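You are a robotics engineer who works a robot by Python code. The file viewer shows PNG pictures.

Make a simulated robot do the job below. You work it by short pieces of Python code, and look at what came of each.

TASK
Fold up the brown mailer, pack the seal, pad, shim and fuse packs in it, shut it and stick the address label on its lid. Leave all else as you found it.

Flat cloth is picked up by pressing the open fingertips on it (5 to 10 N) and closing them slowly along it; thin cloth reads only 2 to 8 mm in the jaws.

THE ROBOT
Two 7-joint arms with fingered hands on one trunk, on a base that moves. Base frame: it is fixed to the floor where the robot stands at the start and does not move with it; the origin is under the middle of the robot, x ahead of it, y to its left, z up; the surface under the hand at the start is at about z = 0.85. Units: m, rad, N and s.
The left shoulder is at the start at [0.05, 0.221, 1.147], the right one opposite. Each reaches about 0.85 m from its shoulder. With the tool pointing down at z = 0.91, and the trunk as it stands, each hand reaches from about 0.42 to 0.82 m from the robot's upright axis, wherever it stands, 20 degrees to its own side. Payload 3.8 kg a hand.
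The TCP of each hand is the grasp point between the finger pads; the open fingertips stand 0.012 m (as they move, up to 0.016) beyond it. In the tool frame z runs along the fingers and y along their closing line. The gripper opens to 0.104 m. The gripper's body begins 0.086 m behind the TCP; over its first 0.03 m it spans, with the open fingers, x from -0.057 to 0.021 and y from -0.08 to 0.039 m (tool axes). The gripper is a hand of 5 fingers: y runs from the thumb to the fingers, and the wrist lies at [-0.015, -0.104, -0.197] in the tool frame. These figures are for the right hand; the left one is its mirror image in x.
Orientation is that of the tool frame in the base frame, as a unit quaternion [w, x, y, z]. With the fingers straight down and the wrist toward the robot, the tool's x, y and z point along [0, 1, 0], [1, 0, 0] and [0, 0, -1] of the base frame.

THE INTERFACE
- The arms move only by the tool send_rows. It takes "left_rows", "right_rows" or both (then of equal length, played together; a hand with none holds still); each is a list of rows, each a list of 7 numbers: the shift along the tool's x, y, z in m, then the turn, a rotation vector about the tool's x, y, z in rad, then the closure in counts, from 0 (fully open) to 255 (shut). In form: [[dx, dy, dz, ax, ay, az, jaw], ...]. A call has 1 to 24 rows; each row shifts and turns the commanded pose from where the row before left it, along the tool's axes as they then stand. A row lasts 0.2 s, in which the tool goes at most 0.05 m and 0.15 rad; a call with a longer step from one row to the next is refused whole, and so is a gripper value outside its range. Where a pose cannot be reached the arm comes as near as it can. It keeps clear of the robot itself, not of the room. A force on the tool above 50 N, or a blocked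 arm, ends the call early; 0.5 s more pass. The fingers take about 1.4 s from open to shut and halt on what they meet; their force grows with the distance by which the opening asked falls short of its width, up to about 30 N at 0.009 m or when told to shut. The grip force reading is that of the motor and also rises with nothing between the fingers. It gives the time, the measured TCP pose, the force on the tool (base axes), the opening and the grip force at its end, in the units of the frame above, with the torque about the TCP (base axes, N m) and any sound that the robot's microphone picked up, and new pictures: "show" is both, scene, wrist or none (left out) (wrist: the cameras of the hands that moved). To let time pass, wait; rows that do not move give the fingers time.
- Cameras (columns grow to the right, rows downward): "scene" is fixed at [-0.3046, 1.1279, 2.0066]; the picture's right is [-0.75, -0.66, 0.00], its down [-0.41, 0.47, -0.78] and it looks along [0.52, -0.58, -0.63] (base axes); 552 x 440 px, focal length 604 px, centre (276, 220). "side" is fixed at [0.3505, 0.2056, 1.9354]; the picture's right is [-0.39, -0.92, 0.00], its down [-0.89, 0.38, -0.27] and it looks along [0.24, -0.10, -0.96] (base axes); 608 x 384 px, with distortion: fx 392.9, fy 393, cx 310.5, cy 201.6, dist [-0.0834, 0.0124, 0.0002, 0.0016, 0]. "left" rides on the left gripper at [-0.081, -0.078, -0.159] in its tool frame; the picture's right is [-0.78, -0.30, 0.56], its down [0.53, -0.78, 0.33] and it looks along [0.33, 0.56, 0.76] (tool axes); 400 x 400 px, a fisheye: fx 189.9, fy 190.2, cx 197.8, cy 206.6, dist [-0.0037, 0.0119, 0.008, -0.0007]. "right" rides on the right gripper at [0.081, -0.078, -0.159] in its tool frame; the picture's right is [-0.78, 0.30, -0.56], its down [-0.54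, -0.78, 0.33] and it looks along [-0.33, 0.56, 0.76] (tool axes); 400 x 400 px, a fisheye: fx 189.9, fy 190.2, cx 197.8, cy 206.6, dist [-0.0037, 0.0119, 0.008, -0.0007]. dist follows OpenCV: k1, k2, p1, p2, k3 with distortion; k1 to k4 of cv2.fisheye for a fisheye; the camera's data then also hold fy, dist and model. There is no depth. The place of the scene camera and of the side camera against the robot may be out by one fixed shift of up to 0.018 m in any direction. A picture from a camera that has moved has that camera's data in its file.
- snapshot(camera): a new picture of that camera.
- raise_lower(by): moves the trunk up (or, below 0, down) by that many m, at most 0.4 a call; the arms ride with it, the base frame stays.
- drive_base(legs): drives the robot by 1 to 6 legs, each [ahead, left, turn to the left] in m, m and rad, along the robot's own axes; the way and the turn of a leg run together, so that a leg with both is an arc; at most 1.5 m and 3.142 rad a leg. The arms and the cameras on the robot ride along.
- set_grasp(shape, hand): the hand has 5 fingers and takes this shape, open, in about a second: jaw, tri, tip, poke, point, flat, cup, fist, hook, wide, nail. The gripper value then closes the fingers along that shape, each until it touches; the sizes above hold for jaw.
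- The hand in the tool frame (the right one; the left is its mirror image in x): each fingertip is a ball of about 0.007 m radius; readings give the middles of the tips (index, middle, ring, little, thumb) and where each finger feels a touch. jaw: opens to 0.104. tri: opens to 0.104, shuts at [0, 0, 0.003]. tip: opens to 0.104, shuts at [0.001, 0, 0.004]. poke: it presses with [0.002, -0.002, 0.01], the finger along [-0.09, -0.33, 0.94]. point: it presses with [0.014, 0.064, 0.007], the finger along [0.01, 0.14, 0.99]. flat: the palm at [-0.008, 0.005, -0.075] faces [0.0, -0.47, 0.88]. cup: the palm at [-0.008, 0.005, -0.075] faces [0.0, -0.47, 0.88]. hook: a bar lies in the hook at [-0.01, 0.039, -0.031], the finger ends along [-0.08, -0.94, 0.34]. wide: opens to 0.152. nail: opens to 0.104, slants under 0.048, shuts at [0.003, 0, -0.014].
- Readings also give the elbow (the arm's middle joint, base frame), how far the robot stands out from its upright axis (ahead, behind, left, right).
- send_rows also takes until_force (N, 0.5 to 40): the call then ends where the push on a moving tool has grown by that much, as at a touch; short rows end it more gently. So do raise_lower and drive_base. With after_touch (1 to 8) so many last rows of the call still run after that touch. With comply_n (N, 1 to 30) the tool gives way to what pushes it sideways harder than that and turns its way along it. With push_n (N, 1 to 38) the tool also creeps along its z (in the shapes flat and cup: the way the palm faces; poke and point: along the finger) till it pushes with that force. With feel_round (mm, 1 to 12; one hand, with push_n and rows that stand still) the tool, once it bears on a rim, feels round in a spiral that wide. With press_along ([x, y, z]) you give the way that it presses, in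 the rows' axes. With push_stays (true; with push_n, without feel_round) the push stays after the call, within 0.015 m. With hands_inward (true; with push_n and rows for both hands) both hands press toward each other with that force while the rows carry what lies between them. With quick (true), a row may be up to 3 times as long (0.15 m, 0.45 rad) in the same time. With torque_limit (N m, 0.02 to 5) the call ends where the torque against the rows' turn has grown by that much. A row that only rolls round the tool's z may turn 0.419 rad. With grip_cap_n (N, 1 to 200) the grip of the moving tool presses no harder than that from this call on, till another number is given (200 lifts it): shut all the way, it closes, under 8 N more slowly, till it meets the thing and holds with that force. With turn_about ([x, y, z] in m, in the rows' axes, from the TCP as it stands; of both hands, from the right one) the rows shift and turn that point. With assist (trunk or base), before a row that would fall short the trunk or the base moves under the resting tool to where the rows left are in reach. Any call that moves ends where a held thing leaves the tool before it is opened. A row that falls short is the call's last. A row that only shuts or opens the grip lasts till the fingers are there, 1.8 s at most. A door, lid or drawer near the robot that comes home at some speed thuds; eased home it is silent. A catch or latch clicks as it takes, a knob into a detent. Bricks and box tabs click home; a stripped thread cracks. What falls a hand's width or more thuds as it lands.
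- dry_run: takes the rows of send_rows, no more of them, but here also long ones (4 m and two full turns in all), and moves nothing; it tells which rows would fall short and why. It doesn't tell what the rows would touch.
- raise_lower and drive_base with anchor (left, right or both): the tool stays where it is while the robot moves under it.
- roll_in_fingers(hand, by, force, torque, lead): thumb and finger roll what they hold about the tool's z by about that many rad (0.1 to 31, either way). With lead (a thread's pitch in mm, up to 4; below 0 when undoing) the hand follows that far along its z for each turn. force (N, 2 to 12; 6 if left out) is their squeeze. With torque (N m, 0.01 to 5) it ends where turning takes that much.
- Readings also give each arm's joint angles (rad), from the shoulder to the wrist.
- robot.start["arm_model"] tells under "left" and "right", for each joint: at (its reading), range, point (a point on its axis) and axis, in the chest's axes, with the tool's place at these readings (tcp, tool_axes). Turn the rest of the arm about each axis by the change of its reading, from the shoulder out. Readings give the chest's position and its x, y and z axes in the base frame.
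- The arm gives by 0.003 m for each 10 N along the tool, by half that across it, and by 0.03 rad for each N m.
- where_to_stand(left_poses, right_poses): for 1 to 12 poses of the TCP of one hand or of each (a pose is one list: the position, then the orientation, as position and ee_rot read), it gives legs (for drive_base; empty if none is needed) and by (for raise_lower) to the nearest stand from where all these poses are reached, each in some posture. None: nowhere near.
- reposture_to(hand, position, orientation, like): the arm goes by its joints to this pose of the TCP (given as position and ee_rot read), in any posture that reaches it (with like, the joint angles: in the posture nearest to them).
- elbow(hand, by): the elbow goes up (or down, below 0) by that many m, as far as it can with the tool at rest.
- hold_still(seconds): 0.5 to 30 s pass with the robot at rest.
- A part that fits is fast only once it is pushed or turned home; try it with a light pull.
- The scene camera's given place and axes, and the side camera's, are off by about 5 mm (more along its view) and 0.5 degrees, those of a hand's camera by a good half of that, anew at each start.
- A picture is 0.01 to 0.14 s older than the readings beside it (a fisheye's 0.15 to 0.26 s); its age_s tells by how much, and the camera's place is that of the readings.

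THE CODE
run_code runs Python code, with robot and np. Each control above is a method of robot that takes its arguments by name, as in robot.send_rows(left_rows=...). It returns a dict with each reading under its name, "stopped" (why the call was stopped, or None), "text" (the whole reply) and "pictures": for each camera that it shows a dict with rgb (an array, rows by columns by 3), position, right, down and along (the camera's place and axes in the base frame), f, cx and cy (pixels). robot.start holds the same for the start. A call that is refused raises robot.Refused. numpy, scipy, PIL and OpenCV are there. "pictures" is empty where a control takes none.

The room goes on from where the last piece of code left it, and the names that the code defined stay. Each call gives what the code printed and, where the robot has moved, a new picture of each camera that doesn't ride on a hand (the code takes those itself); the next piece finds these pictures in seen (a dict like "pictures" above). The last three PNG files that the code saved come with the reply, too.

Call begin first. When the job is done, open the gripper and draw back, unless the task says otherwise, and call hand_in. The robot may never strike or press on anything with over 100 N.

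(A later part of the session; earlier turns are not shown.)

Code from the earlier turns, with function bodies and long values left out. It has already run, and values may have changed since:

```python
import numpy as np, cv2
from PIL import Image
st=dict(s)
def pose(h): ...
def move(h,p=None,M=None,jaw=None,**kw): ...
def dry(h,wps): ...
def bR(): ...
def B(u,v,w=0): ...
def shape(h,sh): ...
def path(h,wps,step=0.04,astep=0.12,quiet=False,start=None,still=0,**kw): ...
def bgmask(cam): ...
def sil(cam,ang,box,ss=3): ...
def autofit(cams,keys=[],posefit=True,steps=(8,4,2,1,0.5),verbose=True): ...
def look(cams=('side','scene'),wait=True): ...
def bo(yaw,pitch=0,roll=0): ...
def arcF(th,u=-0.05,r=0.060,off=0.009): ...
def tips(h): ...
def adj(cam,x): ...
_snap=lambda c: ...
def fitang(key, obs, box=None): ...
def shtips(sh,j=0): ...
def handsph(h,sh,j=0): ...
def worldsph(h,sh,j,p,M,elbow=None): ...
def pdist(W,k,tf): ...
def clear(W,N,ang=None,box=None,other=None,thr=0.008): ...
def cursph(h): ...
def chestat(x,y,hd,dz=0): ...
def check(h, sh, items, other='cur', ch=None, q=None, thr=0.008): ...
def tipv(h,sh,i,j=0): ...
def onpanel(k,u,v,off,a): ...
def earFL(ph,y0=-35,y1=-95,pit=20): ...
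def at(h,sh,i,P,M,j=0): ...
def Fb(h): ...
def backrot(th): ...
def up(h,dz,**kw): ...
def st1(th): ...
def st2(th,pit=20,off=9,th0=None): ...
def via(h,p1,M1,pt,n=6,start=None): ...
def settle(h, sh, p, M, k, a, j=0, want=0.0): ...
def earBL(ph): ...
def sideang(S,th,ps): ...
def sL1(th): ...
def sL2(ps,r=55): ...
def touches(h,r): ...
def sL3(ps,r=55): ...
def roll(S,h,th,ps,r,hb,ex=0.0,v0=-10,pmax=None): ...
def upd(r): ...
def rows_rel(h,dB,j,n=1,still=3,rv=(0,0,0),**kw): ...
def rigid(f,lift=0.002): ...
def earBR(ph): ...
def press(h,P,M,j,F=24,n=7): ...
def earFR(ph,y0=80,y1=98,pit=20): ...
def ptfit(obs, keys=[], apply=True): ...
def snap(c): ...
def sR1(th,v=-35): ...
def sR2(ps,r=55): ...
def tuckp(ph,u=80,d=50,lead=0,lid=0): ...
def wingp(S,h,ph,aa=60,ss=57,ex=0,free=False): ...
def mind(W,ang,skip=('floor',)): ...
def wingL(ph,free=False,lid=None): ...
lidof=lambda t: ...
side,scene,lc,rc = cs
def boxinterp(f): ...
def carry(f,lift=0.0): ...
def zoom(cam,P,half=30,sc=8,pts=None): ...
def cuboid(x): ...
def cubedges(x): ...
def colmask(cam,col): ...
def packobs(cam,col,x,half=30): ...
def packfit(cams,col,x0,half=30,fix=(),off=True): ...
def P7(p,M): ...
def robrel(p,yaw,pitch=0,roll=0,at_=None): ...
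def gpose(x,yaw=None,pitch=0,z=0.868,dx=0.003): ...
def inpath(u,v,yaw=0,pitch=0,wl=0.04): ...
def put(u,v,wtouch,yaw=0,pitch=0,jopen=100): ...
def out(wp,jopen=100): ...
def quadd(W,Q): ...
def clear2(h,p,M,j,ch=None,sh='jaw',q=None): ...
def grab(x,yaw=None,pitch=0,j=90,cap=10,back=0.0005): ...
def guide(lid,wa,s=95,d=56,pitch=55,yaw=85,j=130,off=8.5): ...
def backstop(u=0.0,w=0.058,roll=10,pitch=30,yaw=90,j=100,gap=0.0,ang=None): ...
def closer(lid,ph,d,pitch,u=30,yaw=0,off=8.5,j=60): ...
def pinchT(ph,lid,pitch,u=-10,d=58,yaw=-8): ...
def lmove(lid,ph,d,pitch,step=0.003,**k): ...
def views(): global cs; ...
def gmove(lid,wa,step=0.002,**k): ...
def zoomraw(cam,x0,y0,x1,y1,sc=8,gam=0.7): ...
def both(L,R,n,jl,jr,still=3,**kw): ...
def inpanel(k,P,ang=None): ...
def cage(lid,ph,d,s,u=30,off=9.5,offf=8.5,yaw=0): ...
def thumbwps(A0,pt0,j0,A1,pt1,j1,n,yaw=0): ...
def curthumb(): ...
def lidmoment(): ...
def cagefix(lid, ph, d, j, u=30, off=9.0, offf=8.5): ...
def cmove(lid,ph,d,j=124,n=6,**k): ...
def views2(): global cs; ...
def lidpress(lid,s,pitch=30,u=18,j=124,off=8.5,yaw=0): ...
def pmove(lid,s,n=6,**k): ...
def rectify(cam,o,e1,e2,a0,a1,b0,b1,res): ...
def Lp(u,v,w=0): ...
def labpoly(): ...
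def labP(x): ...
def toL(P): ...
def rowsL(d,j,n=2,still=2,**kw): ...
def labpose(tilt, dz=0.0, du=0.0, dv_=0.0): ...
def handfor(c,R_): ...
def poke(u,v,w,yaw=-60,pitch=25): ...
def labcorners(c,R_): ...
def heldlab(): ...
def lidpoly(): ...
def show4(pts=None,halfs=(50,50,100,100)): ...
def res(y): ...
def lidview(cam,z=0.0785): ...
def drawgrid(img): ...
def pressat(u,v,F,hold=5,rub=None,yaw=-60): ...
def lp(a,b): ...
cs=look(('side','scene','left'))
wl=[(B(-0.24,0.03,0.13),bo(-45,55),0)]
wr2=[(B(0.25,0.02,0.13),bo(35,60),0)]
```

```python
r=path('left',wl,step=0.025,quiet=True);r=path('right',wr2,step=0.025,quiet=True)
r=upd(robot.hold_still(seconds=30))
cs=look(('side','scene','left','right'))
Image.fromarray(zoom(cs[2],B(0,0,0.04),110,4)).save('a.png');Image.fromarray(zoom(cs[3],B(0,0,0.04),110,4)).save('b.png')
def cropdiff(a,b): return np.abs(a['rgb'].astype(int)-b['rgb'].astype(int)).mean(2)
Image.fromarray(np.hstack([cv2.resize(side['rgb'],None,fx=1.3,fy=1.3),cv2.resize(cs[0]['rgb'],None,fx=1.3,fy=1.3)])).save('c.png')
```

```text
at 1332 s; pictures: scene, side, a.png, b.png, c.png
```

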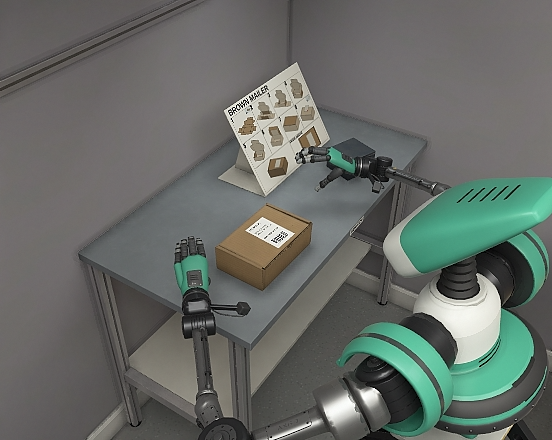

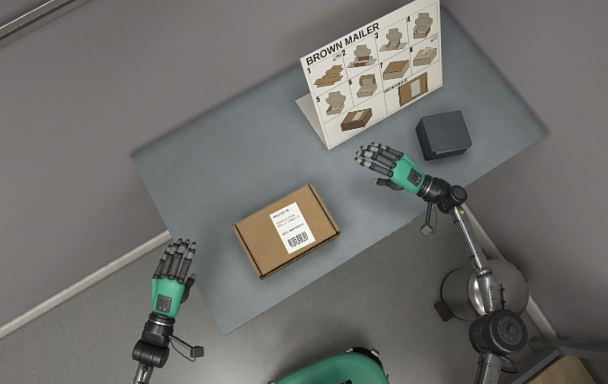

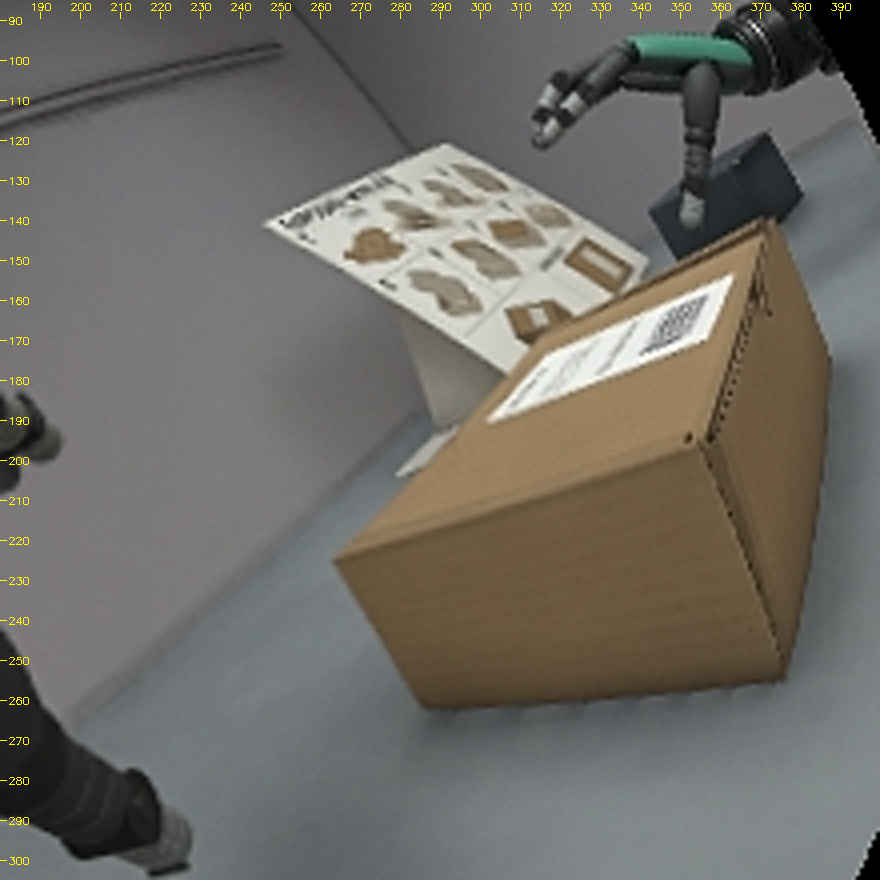

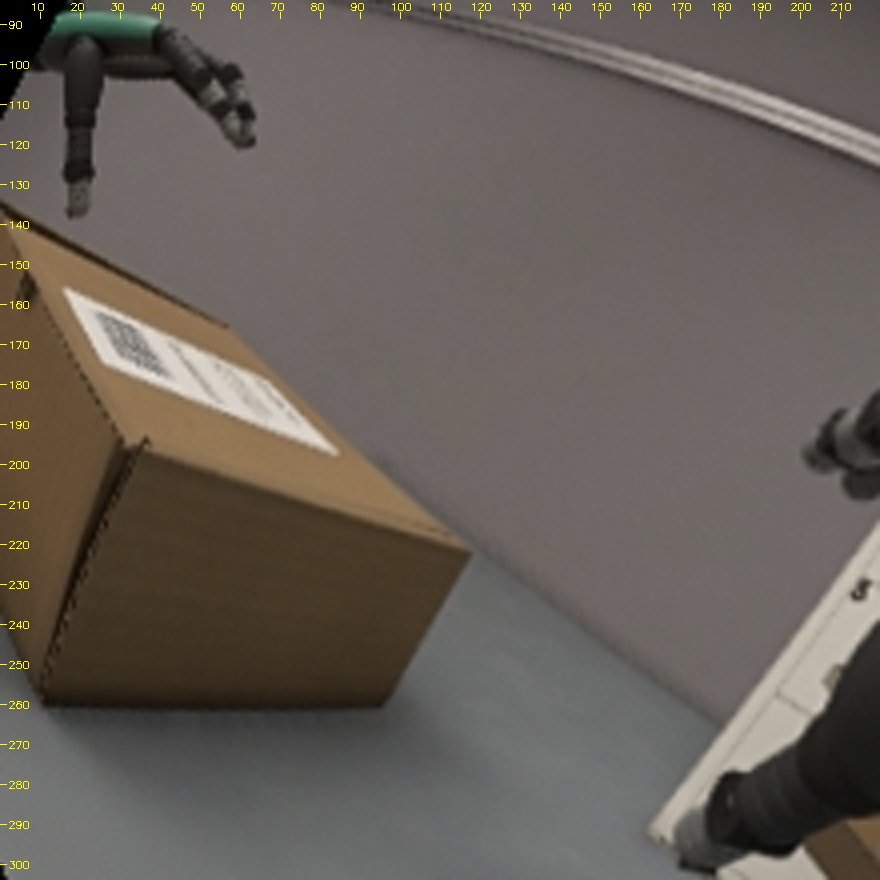

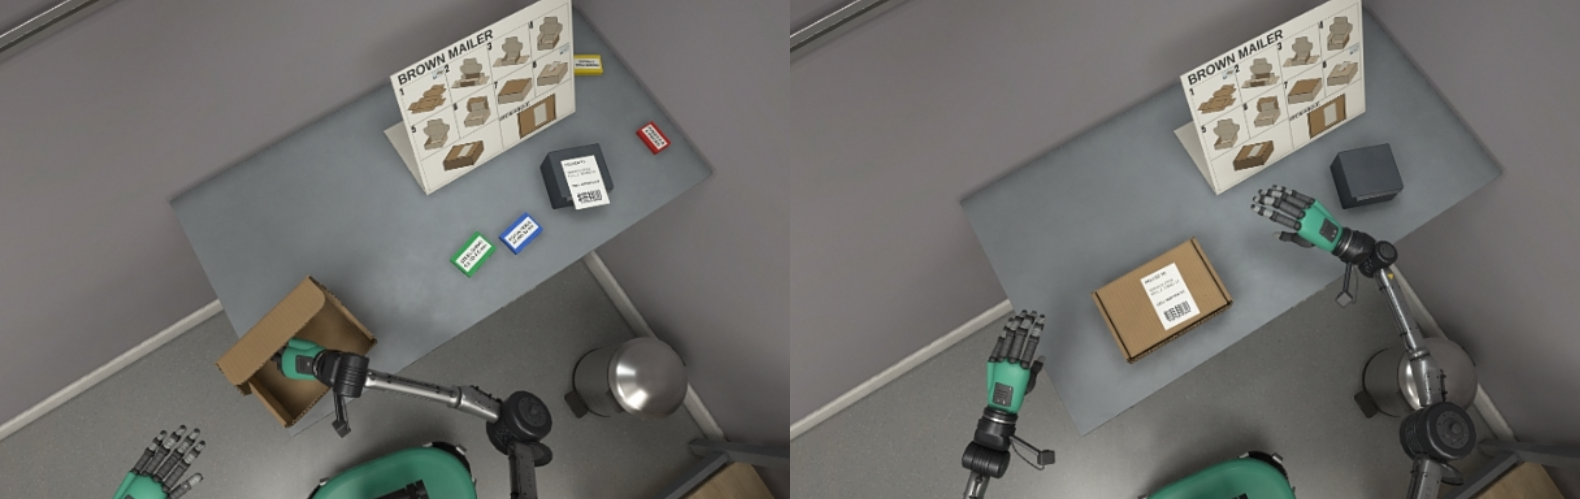

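```python
r=path('left',[(B(-0.36,-0.06,0.22),bo(-10,45),0)],step=0.03,still=1)
r=path('right',[(B(0.32,-0.08,0.22),bo(10,45),0)],step=0.03,still=1)
r=upd(robot.hold_still(seconds=5))
cs=look(('side','scene'));Image.fromarray(zoom(cs[1],B(0,0,0.04),70,6)).save('a.png');print(st['left_finger_gap'],st['right_finger_gap'])
```

```text
> left joints allow a turn about the tool's z of: [4.014, -1.92]
left p [0.4631 0.536  1.0704] z [ 0.71 -0.04 -0.71] y [ 0.7  -0.04  0.71] F [-0.1, -0.4, 0.7] gap 0.1013 gf 0.0
  > right joints allow a turn about the tool's z of: [0.0, -5.76]
right p [ 0.5239 -0.1416  1.0696] z [ 0.68  0.2  -0.71] y [0.67 0.2  0.71] F [1.1, -0.8, 0.3] gap 0.1019 gf 0.0
0.1013 0.1019
at 1341 s; pictures: scene, side, a.png
```

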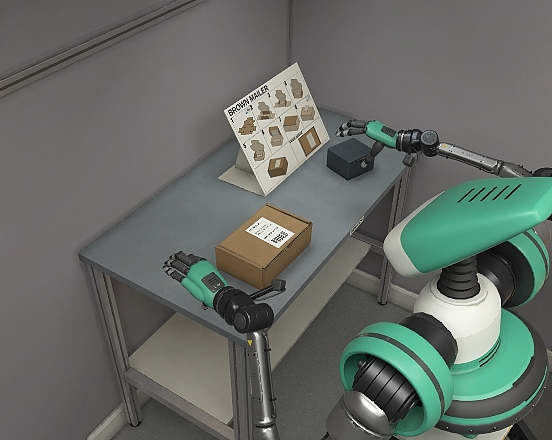

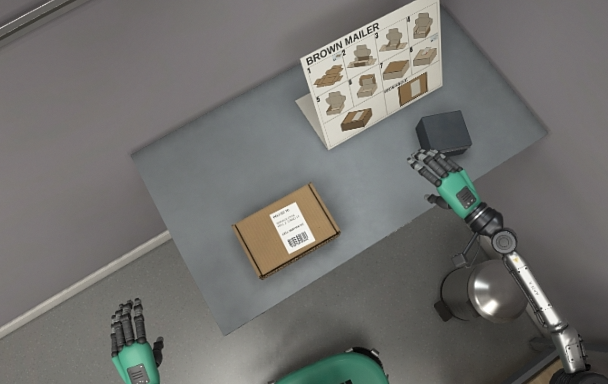

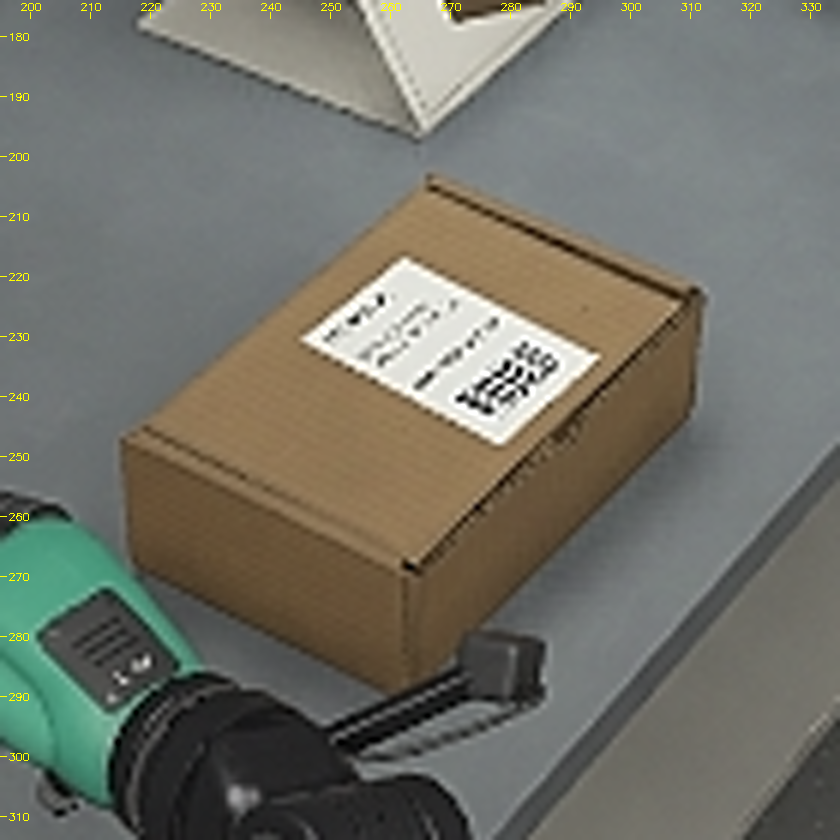

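Request:
hand_in()

```text
Handed in.
```

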